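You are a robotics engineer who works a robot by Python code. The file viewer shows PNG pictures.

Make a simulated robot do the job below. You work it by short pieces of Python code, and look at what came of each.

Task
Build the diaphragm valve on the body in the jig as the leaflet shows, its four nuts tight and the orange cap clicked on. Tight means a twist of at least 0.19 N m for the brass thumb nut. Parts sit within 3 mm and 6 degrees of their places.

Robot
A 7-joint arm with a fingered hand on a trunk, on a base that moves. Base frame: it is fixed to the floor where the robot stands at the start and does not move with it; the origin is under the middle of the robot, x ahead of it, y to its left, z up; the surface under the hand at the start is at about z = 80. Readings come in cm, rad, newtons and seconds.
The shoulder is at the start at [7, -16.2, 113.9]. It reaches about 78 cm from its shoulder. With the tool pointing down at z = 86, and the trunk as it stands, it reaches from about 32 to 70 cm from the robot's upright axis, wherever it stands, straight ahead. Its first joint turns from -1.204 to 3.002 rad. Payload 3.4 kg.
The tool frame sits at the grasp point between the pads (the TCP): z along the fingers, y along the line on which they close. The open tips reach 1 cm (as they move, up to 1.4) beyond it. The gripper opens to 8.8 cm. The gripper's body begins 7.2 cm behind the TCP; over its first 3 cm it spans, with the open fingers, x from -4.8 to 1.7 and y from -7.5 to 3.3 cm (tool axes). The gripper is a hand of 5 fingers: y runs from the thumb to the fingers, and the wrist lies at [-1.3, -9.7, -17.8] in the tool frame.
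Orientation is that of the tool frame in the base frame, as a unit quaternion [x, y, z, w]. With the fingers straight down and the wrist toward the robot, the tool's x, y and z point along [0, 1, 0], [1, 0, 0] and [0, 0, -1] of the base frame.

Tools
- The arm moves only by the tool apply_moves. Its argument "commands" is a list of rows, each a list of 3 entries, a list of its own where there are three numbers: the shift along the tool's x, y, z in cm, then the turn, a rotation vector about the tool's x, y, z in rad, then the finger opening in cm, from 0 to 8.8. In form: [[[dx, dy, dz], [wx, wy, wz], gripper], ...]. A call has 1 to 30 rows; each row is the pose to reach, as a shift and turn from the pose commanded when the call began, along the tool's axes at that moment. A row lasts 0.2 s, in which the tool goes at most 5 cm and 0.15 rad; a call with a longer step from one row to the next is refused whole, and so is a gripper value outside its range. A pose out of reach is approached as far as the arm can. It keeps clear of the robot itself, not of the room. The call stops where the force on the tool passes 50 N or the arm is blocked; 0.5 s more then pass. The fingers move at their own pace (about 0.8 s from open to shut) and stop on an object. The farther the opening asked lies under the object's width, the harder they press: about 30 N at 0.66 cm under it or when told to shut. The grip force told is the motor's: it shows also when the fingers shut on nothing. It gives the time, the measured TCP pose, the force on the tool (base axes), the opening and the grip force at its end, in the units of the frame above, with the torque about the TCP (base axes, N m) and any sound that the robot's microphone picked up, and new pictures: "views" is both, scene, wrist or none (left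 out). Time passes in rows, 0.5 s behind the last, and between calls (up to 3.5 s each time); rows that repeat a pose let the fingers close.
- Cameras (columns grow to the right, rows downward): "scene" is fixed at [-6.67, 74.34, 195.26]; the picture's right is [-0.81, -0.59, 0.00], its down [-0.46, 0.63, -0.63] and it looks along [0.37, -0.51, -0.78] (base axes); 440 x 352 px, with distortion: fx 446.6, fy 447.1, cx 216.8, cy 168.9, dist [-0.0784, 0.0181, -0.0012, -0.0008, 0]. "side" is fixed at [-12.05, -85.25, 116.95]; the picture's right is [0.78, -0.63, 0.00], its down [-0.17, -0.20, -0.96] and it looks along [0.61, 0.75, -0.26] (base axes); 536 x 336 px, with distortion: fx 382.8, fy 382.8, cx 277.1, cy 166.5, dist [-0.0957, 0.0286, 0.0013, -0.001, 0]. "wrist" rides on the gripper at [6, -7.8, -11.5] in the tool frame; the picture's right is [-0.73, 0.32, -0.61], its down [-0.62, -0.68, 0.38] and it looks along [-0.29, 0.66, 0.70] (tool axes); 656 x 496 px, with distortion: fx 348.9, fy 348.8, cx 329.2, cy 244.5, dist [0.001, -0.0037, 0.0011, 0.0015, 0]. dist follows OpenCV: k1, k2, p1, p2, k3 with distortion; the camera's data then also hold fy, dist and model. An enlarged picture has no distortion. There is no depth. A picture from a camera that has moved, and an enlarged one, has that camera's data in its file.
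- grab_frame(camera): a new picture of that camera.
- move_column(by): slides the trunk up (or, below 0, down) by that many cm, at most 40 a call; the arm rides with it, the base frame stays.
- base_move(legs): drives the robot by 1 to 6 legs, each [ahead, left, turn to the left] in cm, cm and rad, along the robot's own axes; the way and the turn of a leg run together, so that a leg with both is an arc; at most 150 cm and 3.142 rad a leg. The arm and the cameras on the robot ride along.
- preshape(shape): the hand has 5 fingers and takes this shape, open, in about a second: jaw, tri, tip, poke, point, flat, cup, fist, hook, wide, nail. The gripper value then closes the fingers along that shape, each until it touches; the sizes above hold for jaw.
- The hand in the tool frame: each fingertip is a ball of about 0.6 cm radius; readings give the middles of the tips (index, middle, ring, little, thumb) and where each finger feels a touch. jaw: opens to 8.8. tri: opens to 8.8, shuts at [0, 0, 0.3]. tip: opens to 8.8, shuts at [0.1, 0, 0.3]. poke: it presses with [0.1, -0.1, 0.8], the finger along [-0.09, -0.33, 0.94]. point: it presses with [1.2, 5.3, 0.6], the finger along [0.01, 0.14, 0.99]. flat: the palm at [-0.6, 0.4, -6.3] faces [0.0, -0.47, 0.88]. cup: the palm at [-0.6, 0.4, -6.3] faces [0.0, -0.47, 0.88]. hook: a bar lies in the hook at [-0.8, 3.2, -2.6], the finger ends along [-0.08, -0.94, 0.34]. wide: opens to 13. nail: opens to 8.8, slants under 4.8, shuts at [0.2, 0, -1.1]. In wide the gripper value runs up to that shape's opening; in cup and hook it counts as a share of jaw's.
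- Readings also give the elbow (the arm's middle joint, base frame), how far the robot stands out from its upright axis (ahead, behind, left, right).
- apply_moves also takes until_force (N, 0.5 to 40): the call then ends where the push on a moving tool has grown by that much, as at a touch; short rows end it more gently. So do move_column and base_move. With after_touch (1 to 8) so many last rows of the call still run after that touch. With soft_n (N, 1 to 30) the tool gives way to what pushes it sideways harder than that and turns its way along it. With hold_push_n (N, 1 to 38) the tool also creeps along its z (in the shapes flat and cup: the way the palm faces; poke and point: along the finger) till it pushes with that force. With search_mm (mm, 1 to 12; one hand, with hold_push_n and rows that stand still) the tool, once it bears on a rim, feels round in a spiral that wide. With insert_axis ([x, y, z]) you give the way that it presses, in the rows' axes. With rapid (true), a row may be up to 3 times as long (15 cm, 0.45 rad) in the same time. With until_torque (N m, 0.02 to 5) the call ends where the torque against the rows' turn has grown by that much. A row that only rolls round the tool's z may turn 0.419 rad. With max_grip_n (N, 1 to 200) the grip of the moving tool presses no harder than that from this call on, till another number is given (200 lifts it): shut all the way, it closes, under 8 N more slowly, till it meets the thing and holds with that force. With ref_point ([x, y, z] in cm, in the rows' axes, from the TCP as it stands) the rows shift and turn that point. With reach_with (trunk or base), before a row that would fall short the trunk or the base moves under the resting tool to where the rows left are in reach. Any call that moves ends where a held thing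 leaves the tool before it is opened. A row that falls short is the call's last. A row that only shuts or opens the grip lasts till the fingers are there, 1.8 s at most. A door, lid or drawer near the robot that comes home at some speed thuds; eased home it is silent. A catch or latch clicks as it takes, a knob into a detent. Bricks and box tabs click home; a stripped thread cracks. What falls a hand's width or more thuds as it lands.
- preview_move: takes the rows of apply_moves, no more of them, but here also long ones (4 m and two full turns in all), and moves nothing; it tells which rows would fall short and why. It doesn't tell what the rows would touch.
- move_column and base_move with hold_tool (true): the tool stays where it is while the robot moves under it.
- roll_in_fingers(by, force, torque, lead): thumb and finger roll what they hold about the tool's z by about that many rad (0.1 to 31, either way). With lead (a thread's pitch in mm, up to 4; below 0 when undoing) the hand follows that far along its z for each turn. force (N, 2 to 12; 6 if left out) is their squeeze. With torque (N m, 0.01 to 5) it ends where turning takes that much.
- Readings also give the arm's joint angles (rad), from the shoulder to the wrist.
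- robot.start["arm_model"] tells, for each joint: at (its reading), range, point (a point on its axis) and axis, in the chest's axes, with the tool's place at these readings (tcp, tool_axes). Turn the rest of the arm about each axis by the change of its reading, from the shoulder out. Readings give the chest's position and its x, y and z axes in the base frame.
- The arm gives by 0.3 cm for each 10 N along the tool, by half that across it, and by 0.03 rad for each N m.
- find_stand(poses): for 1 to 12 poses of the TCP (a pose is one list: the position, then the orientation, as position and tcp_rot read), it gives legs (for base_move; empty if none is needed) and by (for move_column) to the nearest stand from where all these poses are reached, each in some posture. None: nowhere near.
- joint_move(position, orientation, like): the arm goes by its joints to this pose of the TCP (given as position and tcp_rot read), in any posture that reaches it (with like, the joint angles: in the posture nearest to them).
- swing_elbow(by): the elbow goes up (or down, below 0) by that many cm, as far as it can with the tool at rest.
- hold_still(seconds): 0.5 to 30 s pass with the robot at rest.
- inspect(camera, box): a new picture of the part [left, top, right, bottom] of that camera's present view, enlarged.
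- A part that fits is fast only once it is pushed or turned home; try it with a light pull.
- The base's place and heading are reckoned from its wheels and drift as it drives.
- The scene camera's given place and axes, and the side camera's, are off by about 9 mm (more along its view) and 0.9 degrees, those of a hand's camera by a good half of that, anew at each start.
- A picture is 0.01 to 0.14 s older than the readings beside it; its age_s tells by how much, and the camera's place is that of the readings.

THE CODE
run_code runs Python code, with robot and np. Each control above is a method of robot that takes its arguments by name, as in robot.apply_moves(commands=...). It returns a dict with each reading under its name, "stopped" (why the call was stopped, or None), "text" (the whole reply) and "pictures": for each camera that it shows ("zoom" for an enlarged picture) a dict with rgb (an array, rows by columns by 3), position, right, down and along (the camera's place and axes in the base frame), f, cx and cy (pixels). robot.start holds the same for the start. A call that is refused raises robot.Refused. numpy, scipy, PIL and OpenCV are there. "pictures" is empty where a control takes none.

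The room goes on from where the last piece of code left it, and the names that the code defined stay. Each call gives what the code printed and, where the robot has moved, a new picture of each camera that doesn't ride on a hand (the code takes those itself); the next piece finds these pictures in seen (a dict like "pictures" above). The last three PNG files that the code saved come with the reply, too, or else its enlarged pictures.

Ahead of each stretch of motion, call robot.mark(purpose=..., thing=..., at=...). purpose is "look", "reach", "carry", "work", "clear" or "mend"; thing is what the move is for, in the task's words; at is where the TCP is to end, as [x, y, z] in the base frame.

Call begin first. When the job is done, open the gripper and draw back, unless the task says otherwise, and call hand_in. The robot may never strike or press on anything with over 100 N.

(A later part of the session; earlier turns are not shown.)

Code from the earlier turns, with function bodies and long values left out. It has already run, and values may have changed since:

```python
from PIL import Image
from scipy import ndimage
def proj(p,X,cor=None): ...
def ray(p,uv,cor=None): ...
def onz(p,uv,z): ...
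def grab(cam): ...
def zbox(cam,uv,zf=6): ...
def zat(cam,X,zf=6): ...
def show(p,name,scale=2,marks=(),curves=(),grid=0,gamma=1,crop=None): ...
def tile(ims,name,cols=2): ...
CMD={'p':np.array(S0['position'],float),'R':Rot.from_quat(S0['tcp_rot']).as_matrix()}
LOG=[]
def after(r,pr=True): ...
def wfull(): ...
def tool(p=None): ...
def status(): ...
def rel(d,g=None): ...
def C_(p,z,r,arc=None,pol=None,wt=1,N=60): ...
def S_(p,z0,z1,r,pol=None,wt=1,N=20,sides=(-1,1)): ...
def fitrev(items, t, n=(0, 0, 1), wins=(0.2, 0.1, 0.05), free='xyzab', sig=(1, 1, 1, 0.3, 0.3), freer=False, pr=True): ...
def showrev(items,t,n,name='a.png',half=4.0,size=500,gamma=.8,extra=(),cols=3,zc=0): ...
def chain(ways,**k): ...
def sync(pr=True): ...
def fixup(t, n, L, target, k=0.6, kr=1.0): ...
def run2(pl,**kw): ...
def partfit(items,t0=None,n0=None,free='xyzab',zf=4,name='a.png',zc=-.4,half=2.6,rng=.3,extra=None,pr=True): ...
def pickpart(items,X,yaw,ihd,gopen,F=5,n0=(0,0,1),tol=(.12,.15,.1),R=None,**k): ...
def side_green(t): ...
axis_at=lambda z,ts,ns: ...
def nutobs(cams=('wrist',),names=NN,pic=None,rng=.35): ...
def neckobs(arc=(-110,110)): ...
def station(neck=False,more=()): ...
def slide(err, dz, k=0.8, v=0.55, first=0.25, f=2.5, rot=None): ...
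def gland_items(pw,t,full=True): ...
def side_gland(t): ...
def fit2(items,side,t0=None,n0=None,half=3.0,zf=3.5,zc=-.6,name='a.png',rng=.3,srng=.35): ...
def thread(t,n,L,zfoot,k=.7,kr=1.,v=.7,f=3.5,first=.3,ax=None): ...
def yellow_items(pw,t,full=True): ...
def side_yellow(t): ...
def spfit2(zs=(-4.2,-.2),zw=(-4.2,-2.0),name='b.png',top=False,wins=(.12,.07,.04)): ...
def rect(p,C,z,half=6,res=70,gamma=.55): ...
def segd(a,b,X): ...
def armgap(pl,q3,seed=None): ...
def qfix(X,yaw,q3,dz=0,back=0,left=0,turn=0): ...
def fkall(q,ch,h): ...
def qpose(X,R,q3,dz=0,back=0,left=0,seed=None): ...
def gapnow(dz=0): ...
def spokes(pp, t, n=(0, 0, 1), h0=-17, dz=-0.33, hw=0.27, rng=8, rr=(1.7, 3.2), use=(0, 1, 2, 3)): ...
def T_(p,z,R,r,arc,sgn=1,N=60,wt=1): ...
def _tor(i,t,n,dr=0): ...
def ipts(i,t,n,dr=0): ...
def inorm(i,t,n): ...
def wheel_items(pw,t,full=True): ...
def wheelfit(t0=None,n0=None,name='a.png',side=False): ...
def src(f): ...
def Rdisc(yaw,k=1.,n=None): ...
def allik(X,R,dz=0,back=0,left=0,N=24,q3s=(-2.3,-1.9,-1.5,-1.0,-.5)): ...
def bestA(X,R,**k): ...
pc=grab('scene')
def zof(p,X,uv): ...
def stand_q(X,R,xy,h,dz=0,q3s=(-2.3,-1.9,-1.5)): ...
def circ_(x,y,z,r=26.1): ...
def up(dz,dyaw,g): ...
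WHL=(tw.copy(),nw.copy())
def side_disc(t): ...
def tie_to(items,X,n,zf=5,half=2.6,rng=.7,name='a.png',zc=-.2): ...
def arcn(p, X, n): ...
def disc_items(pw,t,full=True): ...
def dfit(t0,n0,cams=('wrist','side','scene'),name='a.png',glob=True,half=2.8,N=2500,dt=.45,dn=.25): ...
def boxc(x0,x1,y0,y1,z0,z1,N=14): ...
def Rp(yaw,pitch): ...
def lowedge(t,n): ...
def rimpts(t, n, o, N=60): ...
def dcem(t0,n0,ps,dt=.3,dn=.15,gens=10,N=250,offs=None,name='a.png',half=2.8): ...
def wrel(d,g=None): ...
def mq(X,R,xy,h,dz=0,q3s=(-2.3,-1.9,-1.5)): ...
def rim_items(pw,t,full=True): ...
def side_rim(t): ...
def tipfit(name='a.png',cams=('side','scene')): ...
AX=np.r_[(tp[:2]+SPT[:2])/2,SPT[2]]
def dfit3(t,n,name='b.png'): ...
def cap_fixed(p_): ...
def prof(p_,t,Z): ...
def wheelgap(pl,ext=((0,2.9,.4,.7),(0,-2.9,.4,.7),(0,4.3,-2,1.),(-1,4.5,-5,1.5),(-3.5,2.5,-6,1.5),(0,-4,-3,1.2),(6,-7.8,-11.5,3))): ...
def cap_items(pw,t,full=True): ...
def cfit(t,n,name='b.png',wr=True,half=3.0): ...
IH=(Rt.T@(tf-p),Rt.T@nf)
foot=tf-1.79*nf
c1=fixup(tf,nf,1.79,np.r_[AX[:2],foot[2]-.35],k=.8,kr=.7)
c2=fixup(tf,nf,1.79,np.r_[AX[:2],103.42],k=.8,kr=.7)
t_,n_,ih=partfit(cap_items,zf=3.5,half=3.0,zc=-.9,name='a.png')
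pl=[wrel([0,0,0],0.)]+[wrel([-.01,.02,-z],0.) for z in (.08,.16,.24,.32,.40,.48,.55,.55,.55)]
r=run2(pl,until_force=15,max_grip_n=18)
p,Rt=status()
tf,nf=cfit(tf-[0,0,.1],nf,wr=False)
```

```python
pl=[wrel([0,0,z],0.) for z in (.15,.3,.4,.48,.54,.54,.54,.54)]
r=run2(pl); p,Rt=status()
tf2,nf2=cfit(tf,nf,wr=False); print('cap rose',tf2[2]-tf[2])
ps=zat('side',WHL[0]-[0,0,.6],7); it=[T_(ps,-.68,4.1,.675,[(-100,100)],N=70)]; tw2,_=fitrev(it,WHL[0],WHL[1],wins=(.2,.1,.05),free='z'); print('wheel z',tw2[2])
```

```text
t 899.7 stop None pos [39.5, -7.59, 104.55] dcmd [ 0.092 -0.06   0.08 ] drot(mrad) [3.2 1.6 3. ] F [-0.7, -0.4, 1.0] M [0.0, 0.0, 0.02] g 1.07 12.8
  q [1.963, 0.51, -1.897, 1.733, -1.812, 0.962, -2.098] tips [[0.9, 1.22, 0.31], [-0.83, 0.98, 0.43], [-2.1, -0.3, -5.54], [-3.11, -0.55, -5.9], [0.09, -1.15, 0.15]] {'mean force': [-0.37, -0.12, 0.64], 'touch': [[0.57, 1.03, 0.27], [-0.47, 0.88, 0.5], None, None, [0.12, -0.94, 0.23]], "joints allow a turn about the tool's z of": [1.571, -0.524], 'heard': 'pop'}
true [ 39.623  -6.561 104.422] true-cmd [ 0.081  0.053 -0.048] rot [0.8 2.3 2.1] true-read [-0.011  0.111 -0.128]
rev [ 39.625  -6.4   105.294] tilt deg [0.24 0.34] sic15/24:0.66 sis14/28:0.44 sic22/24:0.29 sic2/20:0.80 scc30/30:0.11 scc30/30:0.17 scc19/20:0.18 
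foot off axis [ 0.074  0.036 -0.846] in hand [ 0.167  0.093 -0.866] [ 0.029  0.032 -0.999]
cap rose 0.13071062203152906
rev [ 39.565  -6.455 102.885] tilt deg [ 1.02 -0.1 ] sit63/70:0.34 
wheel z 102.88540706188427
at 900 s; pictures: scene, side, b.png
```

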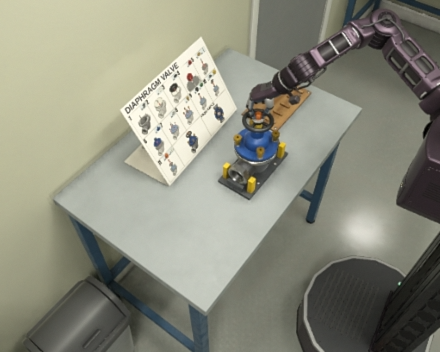

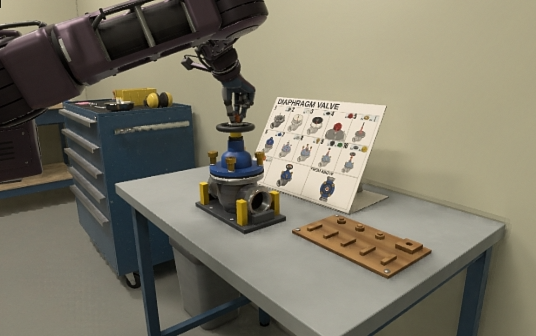

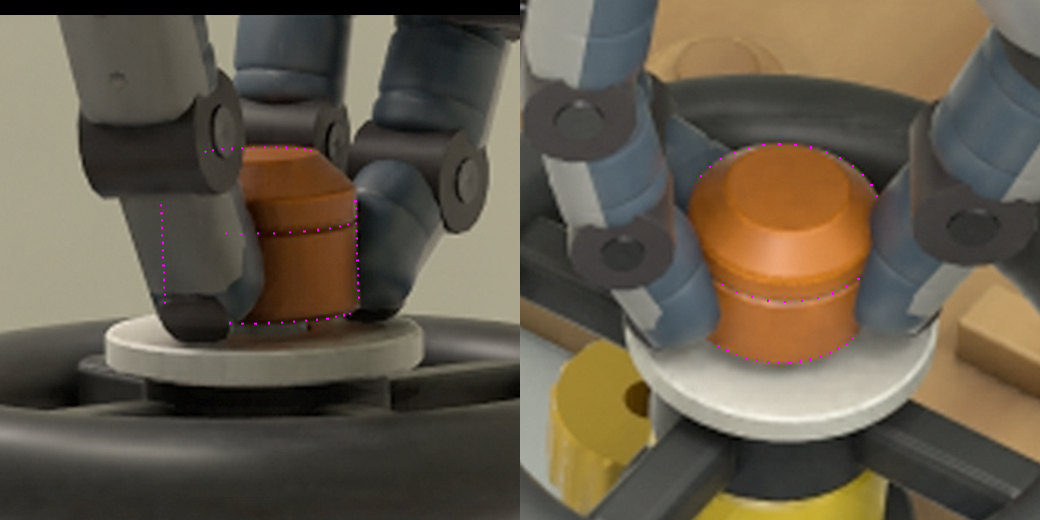

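```python
robot.mark(purpose='mend',thing='orange cap',at=[float(v) for v in np.round(CMD['p']+[0,0,.4],1)])
pl=[wrel([0,0,0],2.7),wrel([0,0,.02],2.7),wrel([-.03,.0,.25],2.7),wrel([-.05,.0,.42],2.7)]
r=run2(pl,max_grip_n=11); p,Rt=status()
tf,nf=cfit(tf2-[0,0,.03],np.array([0,0,1.]),wr=False)
t_,n_,ih=partfit(cap_items,t0=tf,n0=nf,zf=3.5,half=3.0,zc=-.9,name='a.png')
```

```text
t 901.4 stop None pos [39.34, -7.59, 104.83] dcmd [-0.018 -0.061 -0.06 ] drot(mrad) [3.2 1.6 3. ] F [-0.8, -0.7, 0.2] M [0.0, -0.01, 0.01] g 2.93 0.1
  q [1.972, 0.511, -1.894, 1.738, -1.805, 0.969, -2.101] tips [[0.7, 1.89, 0.32], [-0.83, 2.01, 0.25], [-2.13, -0.59, -4.67], [-3.04, -0.7, -5.19], [-0.07, -2.13, 0.23]] {"joints allow a turn about the tool's z of": [1.571, -0.524], 'heard': 'snap'}
true [ 39.451  -6.451 104.829] true-cmd [-0.04   0.163 -0.062] rot [1.4 2.5 3.7] true-read [-0.023  0.224 -0.001]
rev [ 39.596  -6.43  105.297] tilt deg [0. 0.] sic24/24:0.14 sis13/28:0.31 sic8/24:0.24 sic7/20:0.52 scc30/30:0.14 scc30/30:0.27 scc18/20:0.29 
foot off axis [ 0.052  0.017 -0.843] in hand [-0.03   0.152 -0.465] [ 0.026  0.026 -0.999]
rev [ 39.582  -6.275 105.406] tilt deg [ 1.16 -0.33] wrc50/50:0.10 wrc50/50:0.06 wrs27/28:0.31 wrc28/30:0.37 wrc35/50:0.49 
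in hand [ 0.118  0.208 -0.57 ] [ 0.012  0.042 -0.999]
at 901 s; pictures: scene, side, b.png, a.png
```

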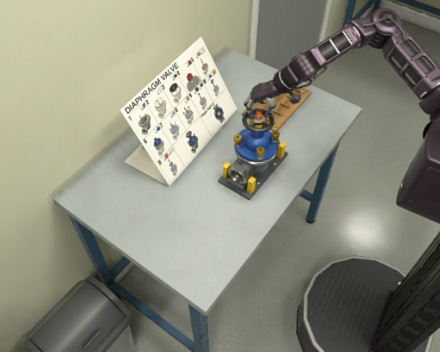

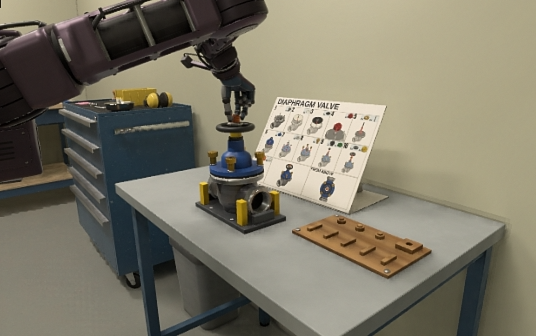

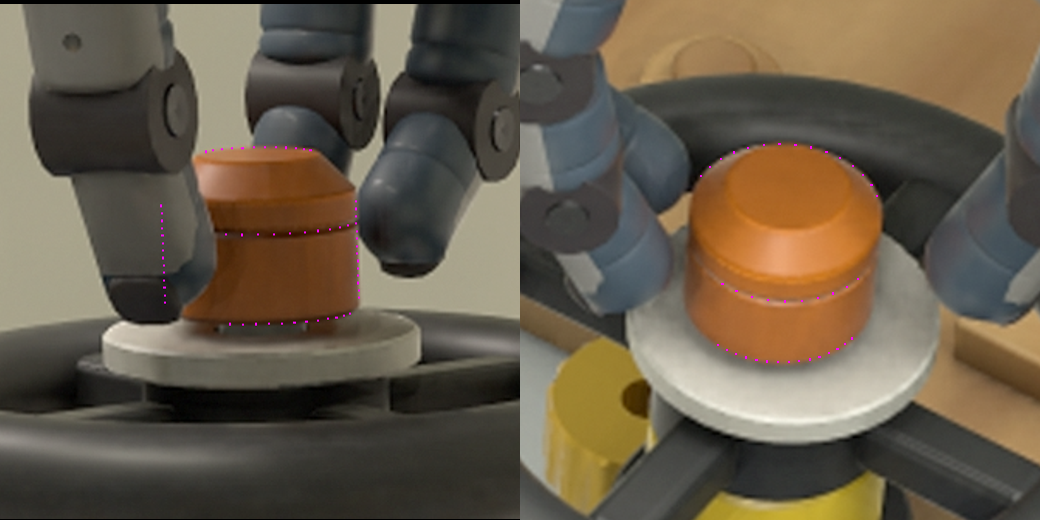

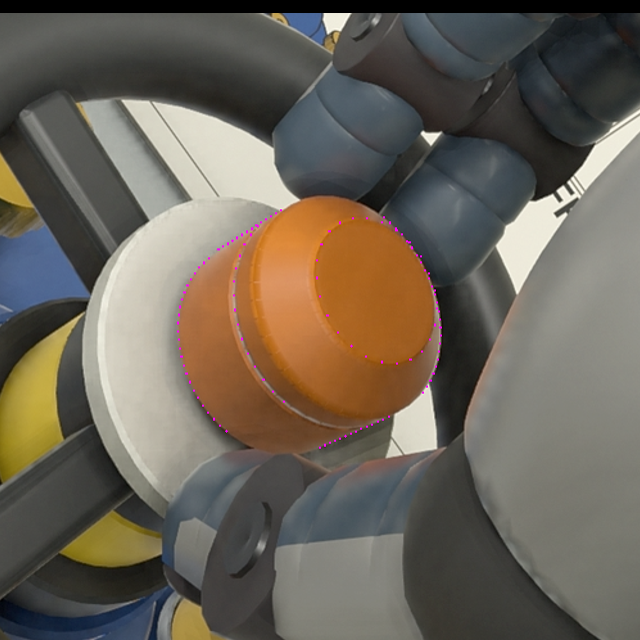

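```python
for k_,p_,R_,r_ in LOG[-3:]: print(r_['text'].replace('\n',' | '),'\n')
ps=zat('side',np.r_[AX[:2],104.],24); Z=[(105.30,.707),(103.51,1.08),(103.29,1.08),(103.29,1.795),(102.93,1.795)]
im1=show(ps,None,1.6,gamma=.75)
pwf=wfull(); Lp=onz(pc,(172,168),84); print(Lp)
z2=robot.inspect(camera='scene',box=[160,148,186,180])['pictures']['zoom']
tile([im1,Image.fromarray(np.asarray(z2['rgb']).astype(np.uint8)).resize((660,528))],'a.png',2)
```

```text
time: 897.8 | position: [39.34, -7.57, 104.33] | tcp_rot: [0.544, 0.839, 0.021, -0.002] | wrist_force: [0.1, 0.2, 10.4] | mean force: [0.25, 0.38, 9.36] | moment: [0.01, -0.05, 0.05] | grip_width: 1.37 | grasp_force: 17.8 | shape: tri | fingertips: [[0.75, 1.28, 0.25], [-0.82, 1.06, 0.34], [-2.15, -0.44, -5.49], [-3.11, -0.55, -5.9], [0.1, -1.31, 0.11]] | touch: [[0.7, 1.1, 0.4], [-0.67, 0.93, 0.49], -, -, [0.08, -1.05, 0.24]] | joint angles: [1.962, 0.513, -1.901, 1.742, -1.826, 0.956, -2.089] | elbow: [19.48, -36.83, 125.47] | joints allow a turn about the tool's z of: [1.571, -0.524] | trunk travel left (down, up): [-64.3, 29.7] | robot x, y, heading: [-16.33, -10.96, 0.087] | stands out: [60.4, 26.1, 26.1, 36.0] | chest position: [-16.4, -10.97, 115.65] | chest axes: [[0.9959, 0.0908, 0.0003], [-0.0908, 0.9959, 0.0012], [-0.0002, -0.0012, 1.0]] | heard: snap 

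time: 899.7 | position: [39.5, -7.59, 104.55] | tcp_rot: [0.544, 0.839, 0.019, -0.004] | wrist_force: [-0.7, -0.4, 1.0] | mean force: [-0.37, -0.12, 0.64] | moment: [0.0, 0.0, 0.02] | grip_width: 1.07 | grasp_force: 12.8 | shape: tri | fingertips: [[0.9, 1.22, 0.31], [-0.83, 0.98, 0.43], [-2.1, -0.3, -5.54], [-3.11, -0.55, -5.9], [0.09, -1.15, 0.15]] | touch: [[0.57, 1.03, 0.27], [-0.47, 0.88, 0.5], -, -, [0.12, -0.94, 0.23]] | joint angles: [1.963, 0.51, -1.897, 1.733, -1.812, 0.962, -2.098] | elbow: [20.15, -36.42, 125.46] | joints allow a turn about the tool's z of: [1.571, -0.524] | trunk travel left (down, up): [-64.3, 29.7] | robot x, y, heading: [-16.33, -10.96, 0.087] | stands out: [60.4, 26.1, 26.1, 35.9] | chest position: [-16.24, -11.01, 115.65] | chest axes: [[0.9959, 0.0908, -0.0008], [-0.0908, 0.9959, 0.0013], [0.0009, -0.0013, 1.0]] | heard: pop 

time: 901.4 | position: [39.34, -7.59, 104.83] | tcp_rot: [0.544, 0.839, 0.019, -0.004] | wrist_force: [-0.8, -0.7, 0.2] | moment: [0.0, -0.01, 0.01] | grip_width: 2.93 | grasp_force: 0.1 | shape: tri | fingertips: [[0.7, 1.89, 0.32], [-0.83, 2.01, 0.25], [-2.13, -0.59, -4.67], [-3.04, -0.7, -5.19], [-0.07, -2.13, 0.23]] | joint angles: [1.972, 0.511, -1.894, 1.738, -1.805, 0.969, -2.101] | elbow: [19.42, -36.54, 125.83] | joints allow a turn about the tool's z of: [1.571, -0.524] | trunk travel left (down, up): [-64.3, 29.7] | robot x, y, heading: [-16.33, -10.96, 0.087] | stands out: [61.1, 26.1, 26.1, 36.0] | chest position: [-16.21, -11.0, 115.65] | chest axes: [[0.9959, 0.0908, -0.001], [-0.0908, 0.9959, 0.0013], [0.0011, -0.0012, 1.0]] | heard: snap 

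[59.017 12.064 84.   ]
at 901 s; pictures: a.png
```

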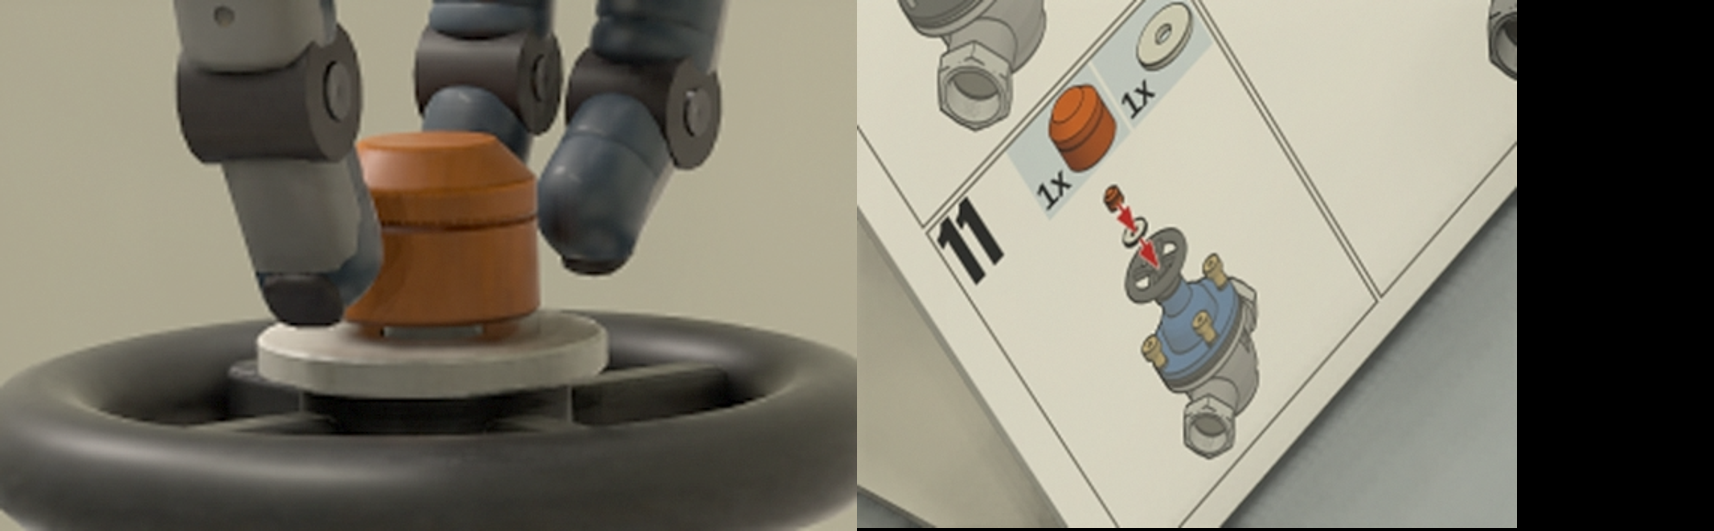

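```python
c=rel([-.05,.14,-.06],2.7); c0=(c[0],c[1],0.)
r=run2([c,c0,c0],max_grip_n=11); p,Rt=status()
tf,nf=cfit(tf,np.array([0,0,1.]),wr=False,name='a.png')
def under(): return show(zat('side',np.r_[AX[:2],104.],24),None,1.3,gamma=.75)
U=[under()]
robot.mark(purpose='work',thing='orange cap',at=[float(v) for v in np.round(CMD['p']-[0,0,.2],1)])
pl=[wrel([0,0,-z],0.) for z in (.1,.2,.3,.4,.5,.58,.62,.62,.62,.62)]
r=run2(pl,until_force=18); p,Rt=status()
tf,nf=cfit(tf-[0,0,.1],nf,wr=False); U.append(under()); tile(U,'a.png',2)
```

```text
t 902.9 stop None pos [39.5, -7.45, 104.89] dcmd [-0.006  0.07  -0.063] drot(mrad) [3.2 1.6 3. ] F [-0.4, -0.1, 0.0] M [0.01, -0.03, 0.04] g 1.46 8.4
  q [1.97, 0.508, -1.892, 1.728, -1.799, 0.969, -2.108] tips [[0.74, 1.22, 0.44], [-0.8, 1.24, 0.36], [-2.15, -0.55, -5.02], [-2.95, -0.75, -5.46], [-0.09, -1.52, 0.21]] {'mean force': [0.39, 0.17, 0.22], 'touch': [[0.6, 0.89, 0.36], [-0.56, 0.78, 0.21], None, None, [-0.09, -1.1, 0.23]], "joints allow a turn about the tool's z of": [1.571, -0.524]}
true [ 39.63   -6.504 104.871] true-cmd [-0.009  0.098 -0.082] rot [1.6 3.3 1.8] true-read [-0.002  0.028 -0.019]
rev [ 39.586  -6.461 105.292] tilt deg [0. 0.] sic18/24:0.58 sis14/28:0.21 sic21/24:0.19 sic2/20:0.63 scc30/30:0.08 scc30/30:0.18 scc14/20:0.32 
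foot off axis [ 0.043 -0.015 -0.848] in hand [ 0.069 -0.01  -0.42 ] [ 0.027  0.025 -0.999]
t 905.4 stop None pos [39.52, -7.38, 104.65] dcmd [0.014 0.14  0.317] drot(mrad) [ 3.7 -1.1  3. ] F [0.4, 0.3, 5.6] M [0.02, 0.02, 0.02] g 1.29 10.6
  q [1.963, 0.511, -1.892, 1.73, -1.812, 0.963, -2.103] tips [[0.74, 1.22, 0.44], [-0.71, 1.09, 0.3], [-2.16, -0.35, -5.5], [-3.12, -0.47, -5.93], [0.0, -1.51, 0.22]] {'mean force': [0.47, 0.28, 6.37], 'touch': [[0.58, 0.89, 0.27], [-0.48, 0.85, 0.25], None, None, [-0.06, -1.13, 0.17]], "joints allow a turn about the tool's z of": [1.571, -0.524]}
true [ 39.571  -6.543 104.735] true-cmd [-0.068  0.059  0.402] rot [ 4.  -1.6  3.4] true-read [-0.08  -0.081  0.085]
rev [ 39.568  -6.469 105.281] tilt deg [0. 0.] sic15/24:0.58 sis15/28:0.18 sic19/24:0.13 sic5/20:0.76 scc30/30:0.10 scc30/30:0.18 scc13/20:0.29 
foot off axis [ 0.024 -0.023 -0.859] in hand [ 0.082  0.046 -0.543] [ 0.027  0.031 -0.999]
at 906 s; pictures: scene, side, b.png, a.png
```

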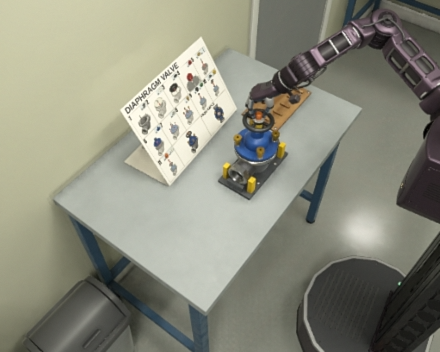

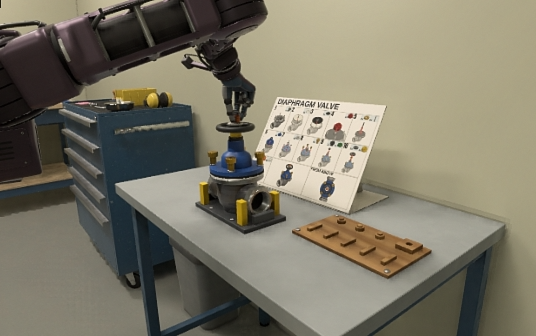

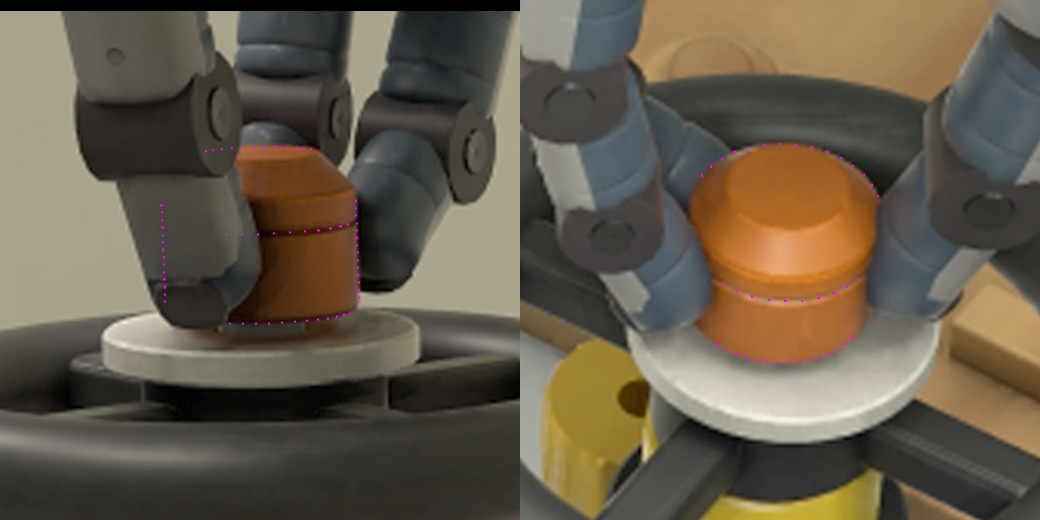

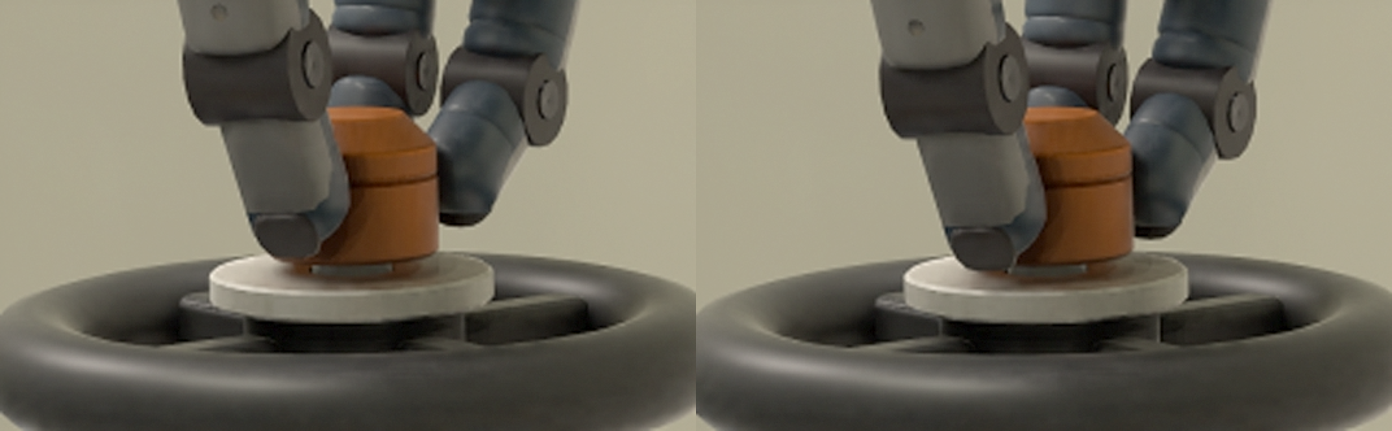

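```python
z0=tf[2]
pl=[wrel([0,0,z],0.) for z in (.15,.3,.4,.46,.46,.46,.46,.46)]
r=run2(pl); p,Rt=status()
tf2,nf2=cfit(tf,nf,wr=False); print('cap rose',tf2[2]-z0); under().save('a.png')
```

```text
t 907.2 stop None pos [39.55, -7.39, 104.69] dcmd [ 0.044  0.13  -0.103] drot(mrad) [ 2.1 -0.   3. ] F [-0.7, 0.1, 2.5] M [0.02, -0.05, 0.0] g 1.35 10.6
  q [1.965, 0.51, -1.892, 1.726, -1.806, 0.965, -2.108] tips [[0.74, 1.22, 0.44], [-0.71, 1.09, 0.3], [-2.16, -0.35, -5.5], [-3.12, -0.47, -5.93], [0.13, -1.41, 0.25]] {'mean force': [-0.31, 0.4, 2.25], 'touch': [[0.58, 0.95, 0.24], [-0.49, 0.77, 0.28], None, None, [0.03, -1.12, 0.1]], "joints allow a turn about the tool's z of": [1.571, -0.524]}
true [ 39.756  -6.529 104.681] true-cmd [ 0.117  0.073 -0.112] rot [2.5 2.2 3.1] true-read [ 0.076 -0.058 -0.009]
rev [ 39.588  -6.443 105.292] tilt deg [0. 0.] sic16/24:0.38 sis13/28:0.30 sic22/24:0.14 sic2/20:0.67 scc30/30:0.10 scc30/30:0.26 scc13/20:0.40 
foot off axis [ 0.045  0.004 -0.848] in hand [ 0.166 -0.099 -0.61 ] [ 0.027  0.027 -0.999]
cap rose 0.010774162671737031
at 907 s; pictures: scene, side, b.png, a.png
```

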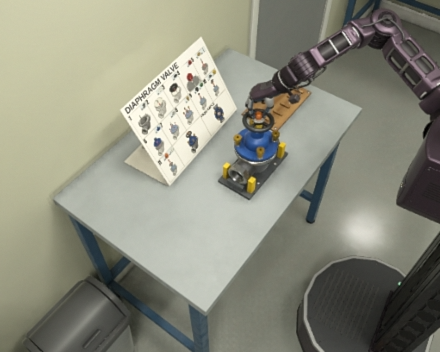

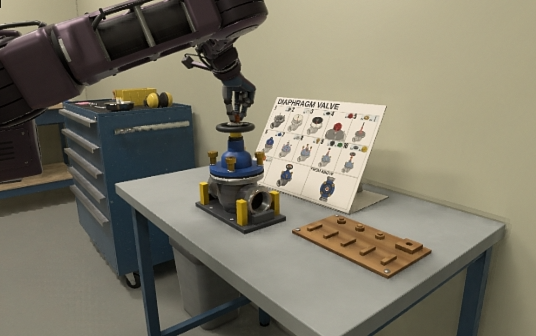

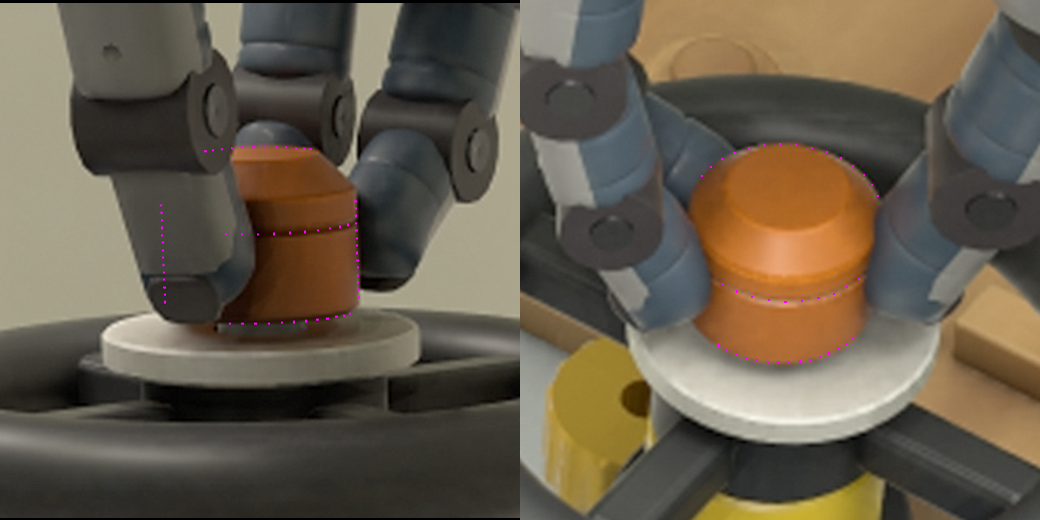

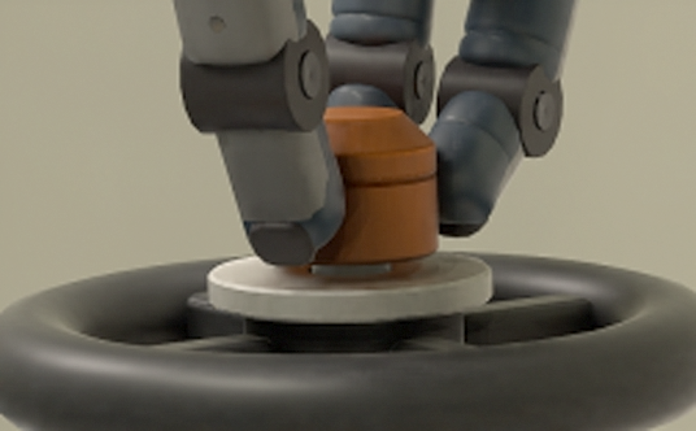

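```python
pl=[wrel([-.02,-.02,z],0.) for z in (.1,.2,.3,.3,.3,.3,.3,.3)]
r=run2(pl); p,Rt=status()
tf2,nf2=cfit(tf,nf,wr=False); print('cap rose',tf2[2]-z0); under().save('a.png')
```

```text
t 908.9 stop None pos [39.62, -7.49, 104.91] dcmd [ 0.135  0.049 -0.183] drot(mrad) [1.5 2.8 0.3] F [0.4, 1.0, -5.1] M [-0.01, 0.0, -0.04] g 1.24 10.7
  q [1.97, 0.51, -1.888, 1.728, -1.801, 0.972, -2.108] tips [[0.74, 1.22, 0.44], [-0.71, 1.09, 0.3], [-2.16, -0.35, -5.5], [-3.12, -0.47, -5.93], [0.1, -1.48, 0.23]] {'mean force': [-0.23, -0.06, -4.33], 'touch': [[0.54, 0.9, 0.3], [-0.5, 0.81, 0.29], None, None, [0.1, -1.2, 0.14]], "joints allow a turn about the tool's z of": [1.571, -0.524]}
true [ 39.717  -6.515 104.788] true-cmd [ 0.099  0.107 -0.305] rot [1.5 2.6 1.6] true-read [-0.035  0.055 -0.122]
rev [ 39.598  -6.413 105.404] tilt deg [0. 0.] sic17/24:0.32 sis13/28:0.43 sic24/24:0.12 sic2/20:0.98 scc30/30:0.08 scc30/30:0.22 scc16/20:0.33 
foot off axis [ 0.054  0.033 -0.736] in hand [ 0.159 -0.049 -0.614] [ 0.026  0.026 -0.999]
cap rose 0.12293943671221541
at 909 s; pictures: scene, side, b.png, a.png
```

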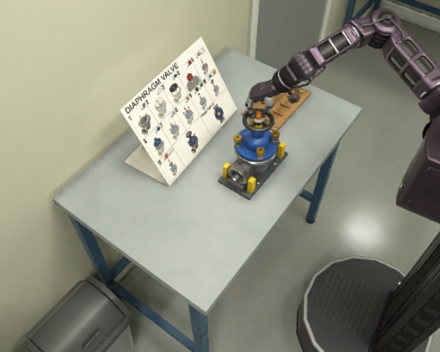

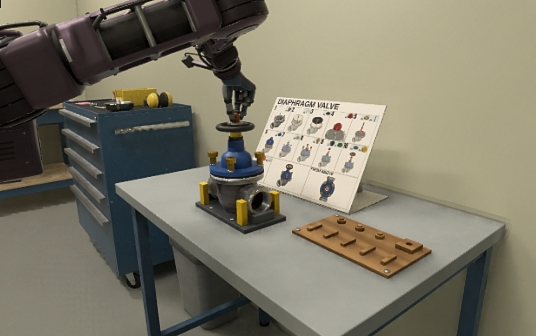

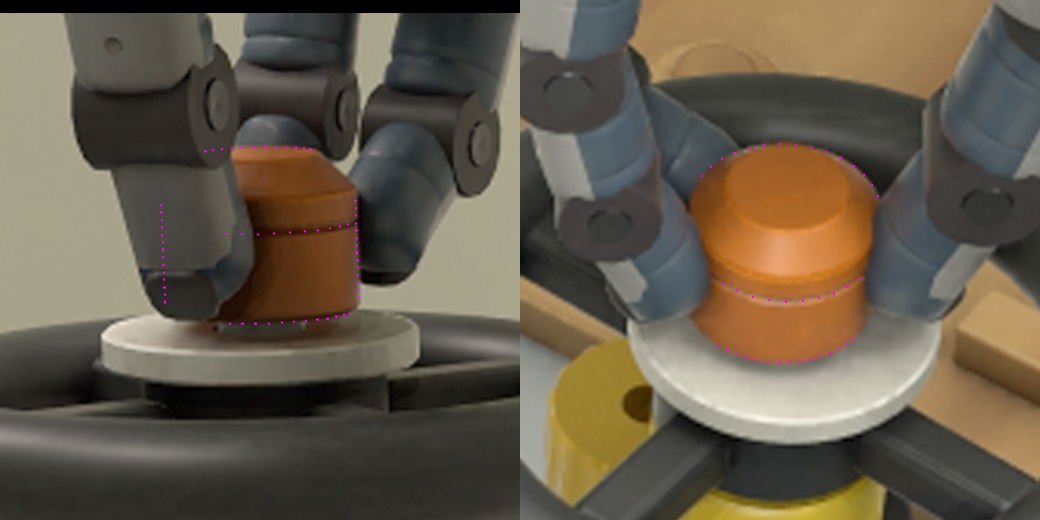

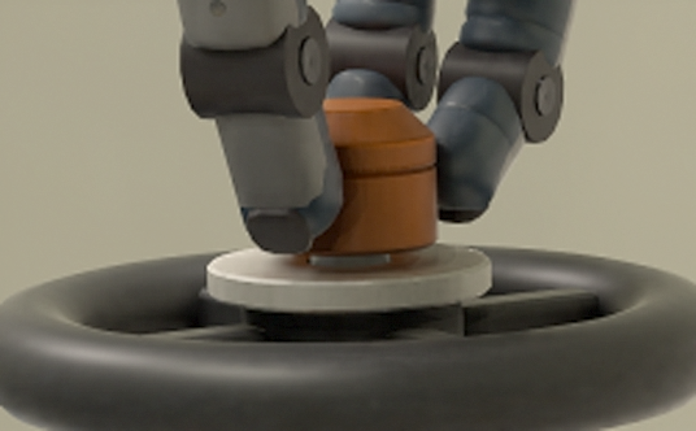

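```python
robot.mark(purpose='clear',thing='orange cap',at=[float(v) for v in np.round(CMD['p']+[0,0,2.4],1)])
pl=[wrel([0,0,-.2],0.),wrel([0,0,-.3],0.),wrel([0,0,-.3],3.0),wrel([0,0,-.3],3.0),wrel([0,0,.3],3.0),wrel([0,0,1.3],3.0),wrel([0,0,2.2],3.0),wrel([0,0,2.6],3.0)]
r=run2(pl); p,Rt=status()
tf,nf=cfit(tf,np.array([0,0,1.]),wr=False); under().save('a.png')
ps=zat('side',WHL[0]-[0,0,.6],7); it=[T_(ps,-.68,4.1,.675,[(-100,100)],N=70)]; tw2,_=fitrev(it,WHL[0],WHL[1],wins=(.2,.1,.05),free='z'); print('wheel z',tw2[2])
```

```text
t 911.9 stop None pos [39.41, -7.53, 107.62] dcmd [-0.075  0.009 -0.073] drot(mrad) [1.5 2.8 0.3] F [0.4, 0.3, 0.2] M [0.0, 0.02, 0.0] g 3.07 0.1
  q [2.032, 0.506, -1.881, 1.707, -1.716, 0.993, -2.155] tips [[0.67, 2.09, 0.34], [-0.7, 2.06, 0.29], [-2.06, -0.59, -4.76], [-3.01, -0.64, -5.19], [0.08, -2.12, 0.33]] {"joints allow a turn about the tool's z of": [1.571, -0.524]}
true [ 39.561  -6.778 107.645] true-cmd [-0.057 -0.156 -0.048] rot [1.8 2.8 2.4] true-read [ 0.018 -0.164  0.025]
rev [ 39.558  -6.49  105.298] tilt deg [0. 0.] sic24/24:0.06 sis27/28:0.36 sic6/24:0.21 sic2/20:0.75 scc30/30:0.13 scc30/30:0.25 scc17/20:0.26 
foot off axis [ 0.014 -0.044 -0.842] in hand [0.2   0.058 2.356] [ 0.027  0.026 -0.999]
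rev [ 39.565  -6.455 102.797] tilt deg [ 1.02 -0.1 ] sit44/70:0.26 
wheel z 102.79654812082084
at 912 s; pictures: scene, side, b.png, a.png
```

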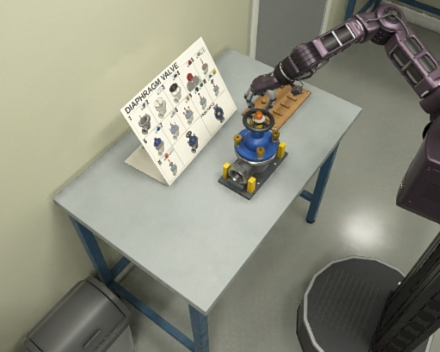

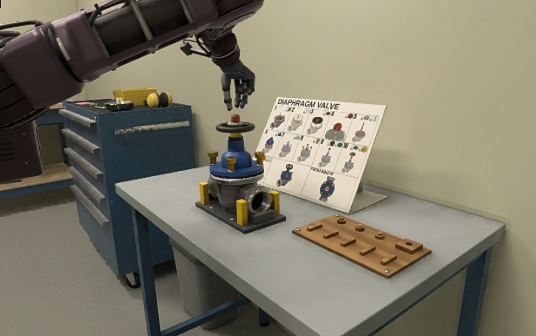

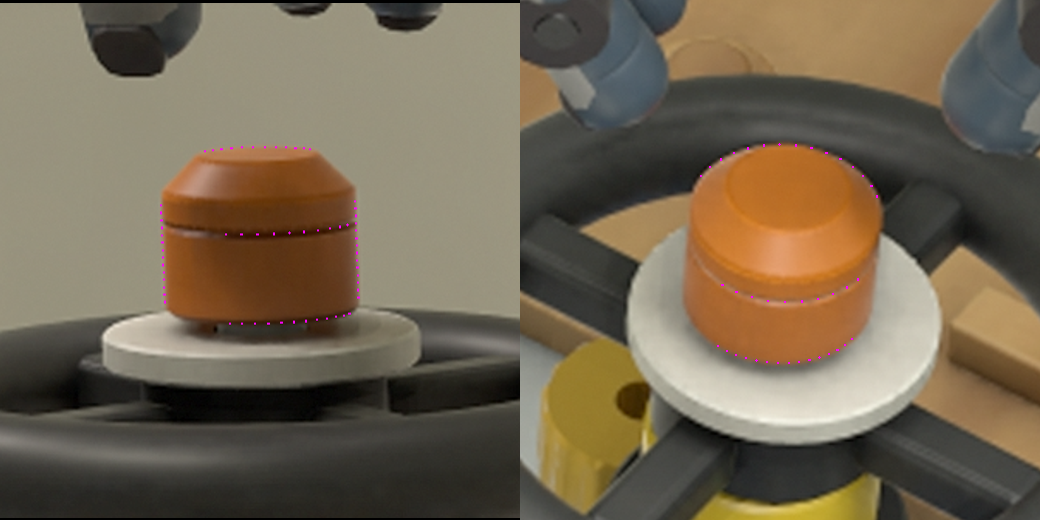

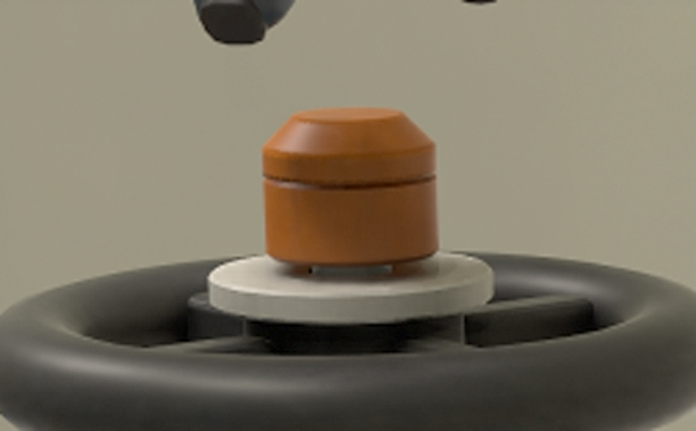

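```python
pwf=wfull(); show(pwf,'a.png',1.5,grid=50,gamma=.8)
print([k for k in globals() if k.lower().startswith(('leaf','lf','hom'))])
```

```text
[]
at 912 s; pictures: a.png
```

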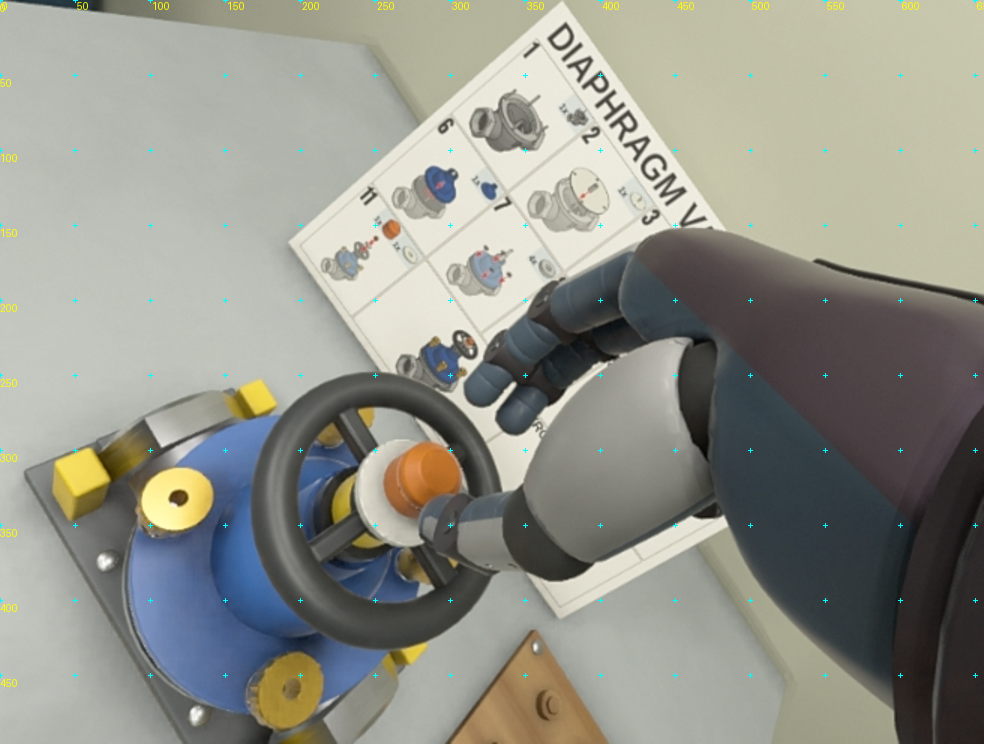

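```python
def tri2(obs):
    A=np.zeros((3,3)); b=np.zeros(3)
    for p_,uv in obs:
        o,v=ray(p_,uv); v=v/np.linalg.norm(v); M=np.eye(3)-np.outer(v,v); A+=M; b+=M@o
    return np.linalg.solve(A,b)
pcf=grab('scene')
TL=tri2([(pwf,(374.5,1)),(pcf,(119.7,109.3))]); BL=tri2([(pwf,(192,161.5)),(pcf,(168,185))]); BR=tri2([(pwf,(373,411)),(pcf,(236.5,109))])
print(TL,BL,BR)
ex=(BR-BL)/np.linalg.norm(BR-BL); ey=TL-BL; print('skew',ey@ex/np.linalg.norm(ey)); ey=ey-(ey@ex)*ex; ey/=np.linalg.norm(ey); nl_=np.cross(ex,ey)
pz=zbox('wrist',(300,236),6); o,v=ray(pwf,(305,232)); Cl=o+v*((BL-o)@nl_)/(v@nl_)
res=110; g=np.arange(-4.5*res,4.5*res)/res; U_,V_=np.meshgrid(g,-g-1.5); uv=proj(pz,Cl+U_.reshape(-1,1)*ex+V_.reshape(-1,1)*ey); im=np.asarray(pz['rgb']).astype(float)
LR=np.stack([ndimage.map_coordinates(im[...,c_],[uv[:,1],uv[:,0]],order=3) for c_ in range(3)],-1).reshape(*U_.shape,3).clip(0,255).astype(np.uint8)
Image.fromarray(LR).save('a.png')
```

```text
[ 72.154  17.087 106.357] [57.45  16.162 80.175] [ 60.152 -25.79   80.25 ]
skew 0.0022735251602896984
at 912 s; pictures: a.png
```

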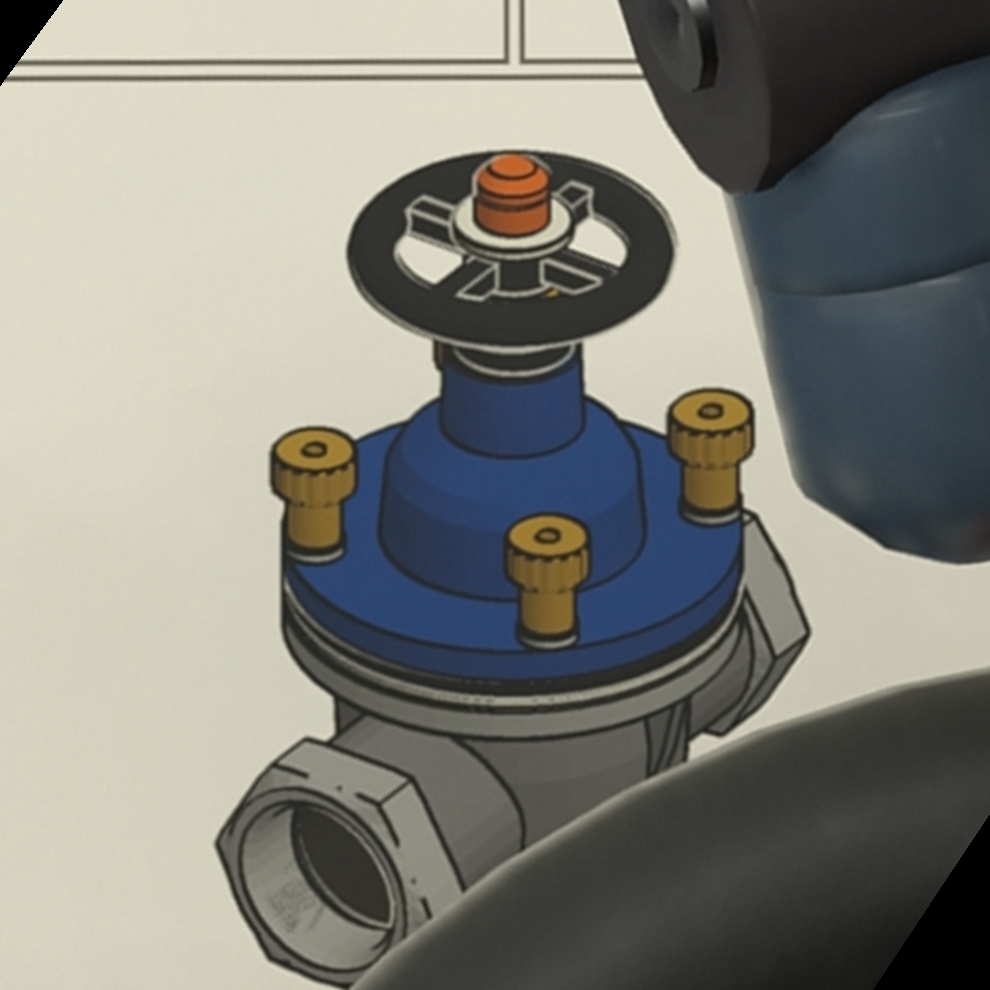

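```python
Image.fromarray(LR[130:290,420:610]).resize((950,800),Image.BICUBIC).save('b.png')
robot.mark(purpose='work',thing='orange cap',at=[float(v) for v in np.round(CMD['p']-[0,0,1.5],1)])
r=robot.preshape(shape='poke'); after(r); CMD['g']=min(8.8,max(0.,r['grip_width'])); sync(); p,Rt=status()
print(r['text'].replace('\n',' | ')[:420])
c=np.r_[AX[:2],106.]; tile([show(zat('side',c,10),None,1.3,gamma=.75),show(zat('scene',c,12),None,1.25,gamma=.75)],'a.png',2)
```

```text
t 913.5 stop None pos [39.46, -7.55, 107.66] dcmd [-0.025 -0.011 -0.033] drot(mrad) [1.5 2.8 0.3] F [0.2, -0.1, 0.3] M [-0.02, 0.02, 0.01] g 0.0 0.0
  q [2.032, 0.506, -1.88, 1.705, -1.716, 0.993, -2.159] tips [[0.18, 0.19, 0.33], [-0.69, -0.34, -3.59], [-2.07, -0.65, -4.4], [-3.19, -0.68, -4.6], [1.02, 0.06, -3.31]] 
sync [0.027 0.024 0.008] [ 0.3 -0.2 -0.6] 0.009 18
true [ 39.606  -6.798 107.689] true-cmd [-0.038 -0.201 -0.011] rot [1.4 2.6 3. ] true-read [ 0.013 -0.165  0.029]
time: 913.5 | position: [39.46, -7.55, 107.66] | tcp_rot: [0.545, 0.838, 0.018, -0.004] | wrist_force: [0.2, -0.1, 0.3] | moment: [-0.02, 0.02, 0.01] | grip_width: 0.0 | grasp_force: 0.0 | shape: poke | fingertips: [[0.18, 0.19, 0.33], [-0.69, -0.34, -3.59], [-2.07, -0.65, -4.4], [-3.19, -0.68, -4.6], [1.02, 0.06, -3.31]] | joint angles: [2.032, 0.506, -1.88, 1.705, -1.716, 0.993, -2.159] | elbow: [18.74, -36.66, 127
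at 914 s; pictures: scene, side, b.png, a.png
```

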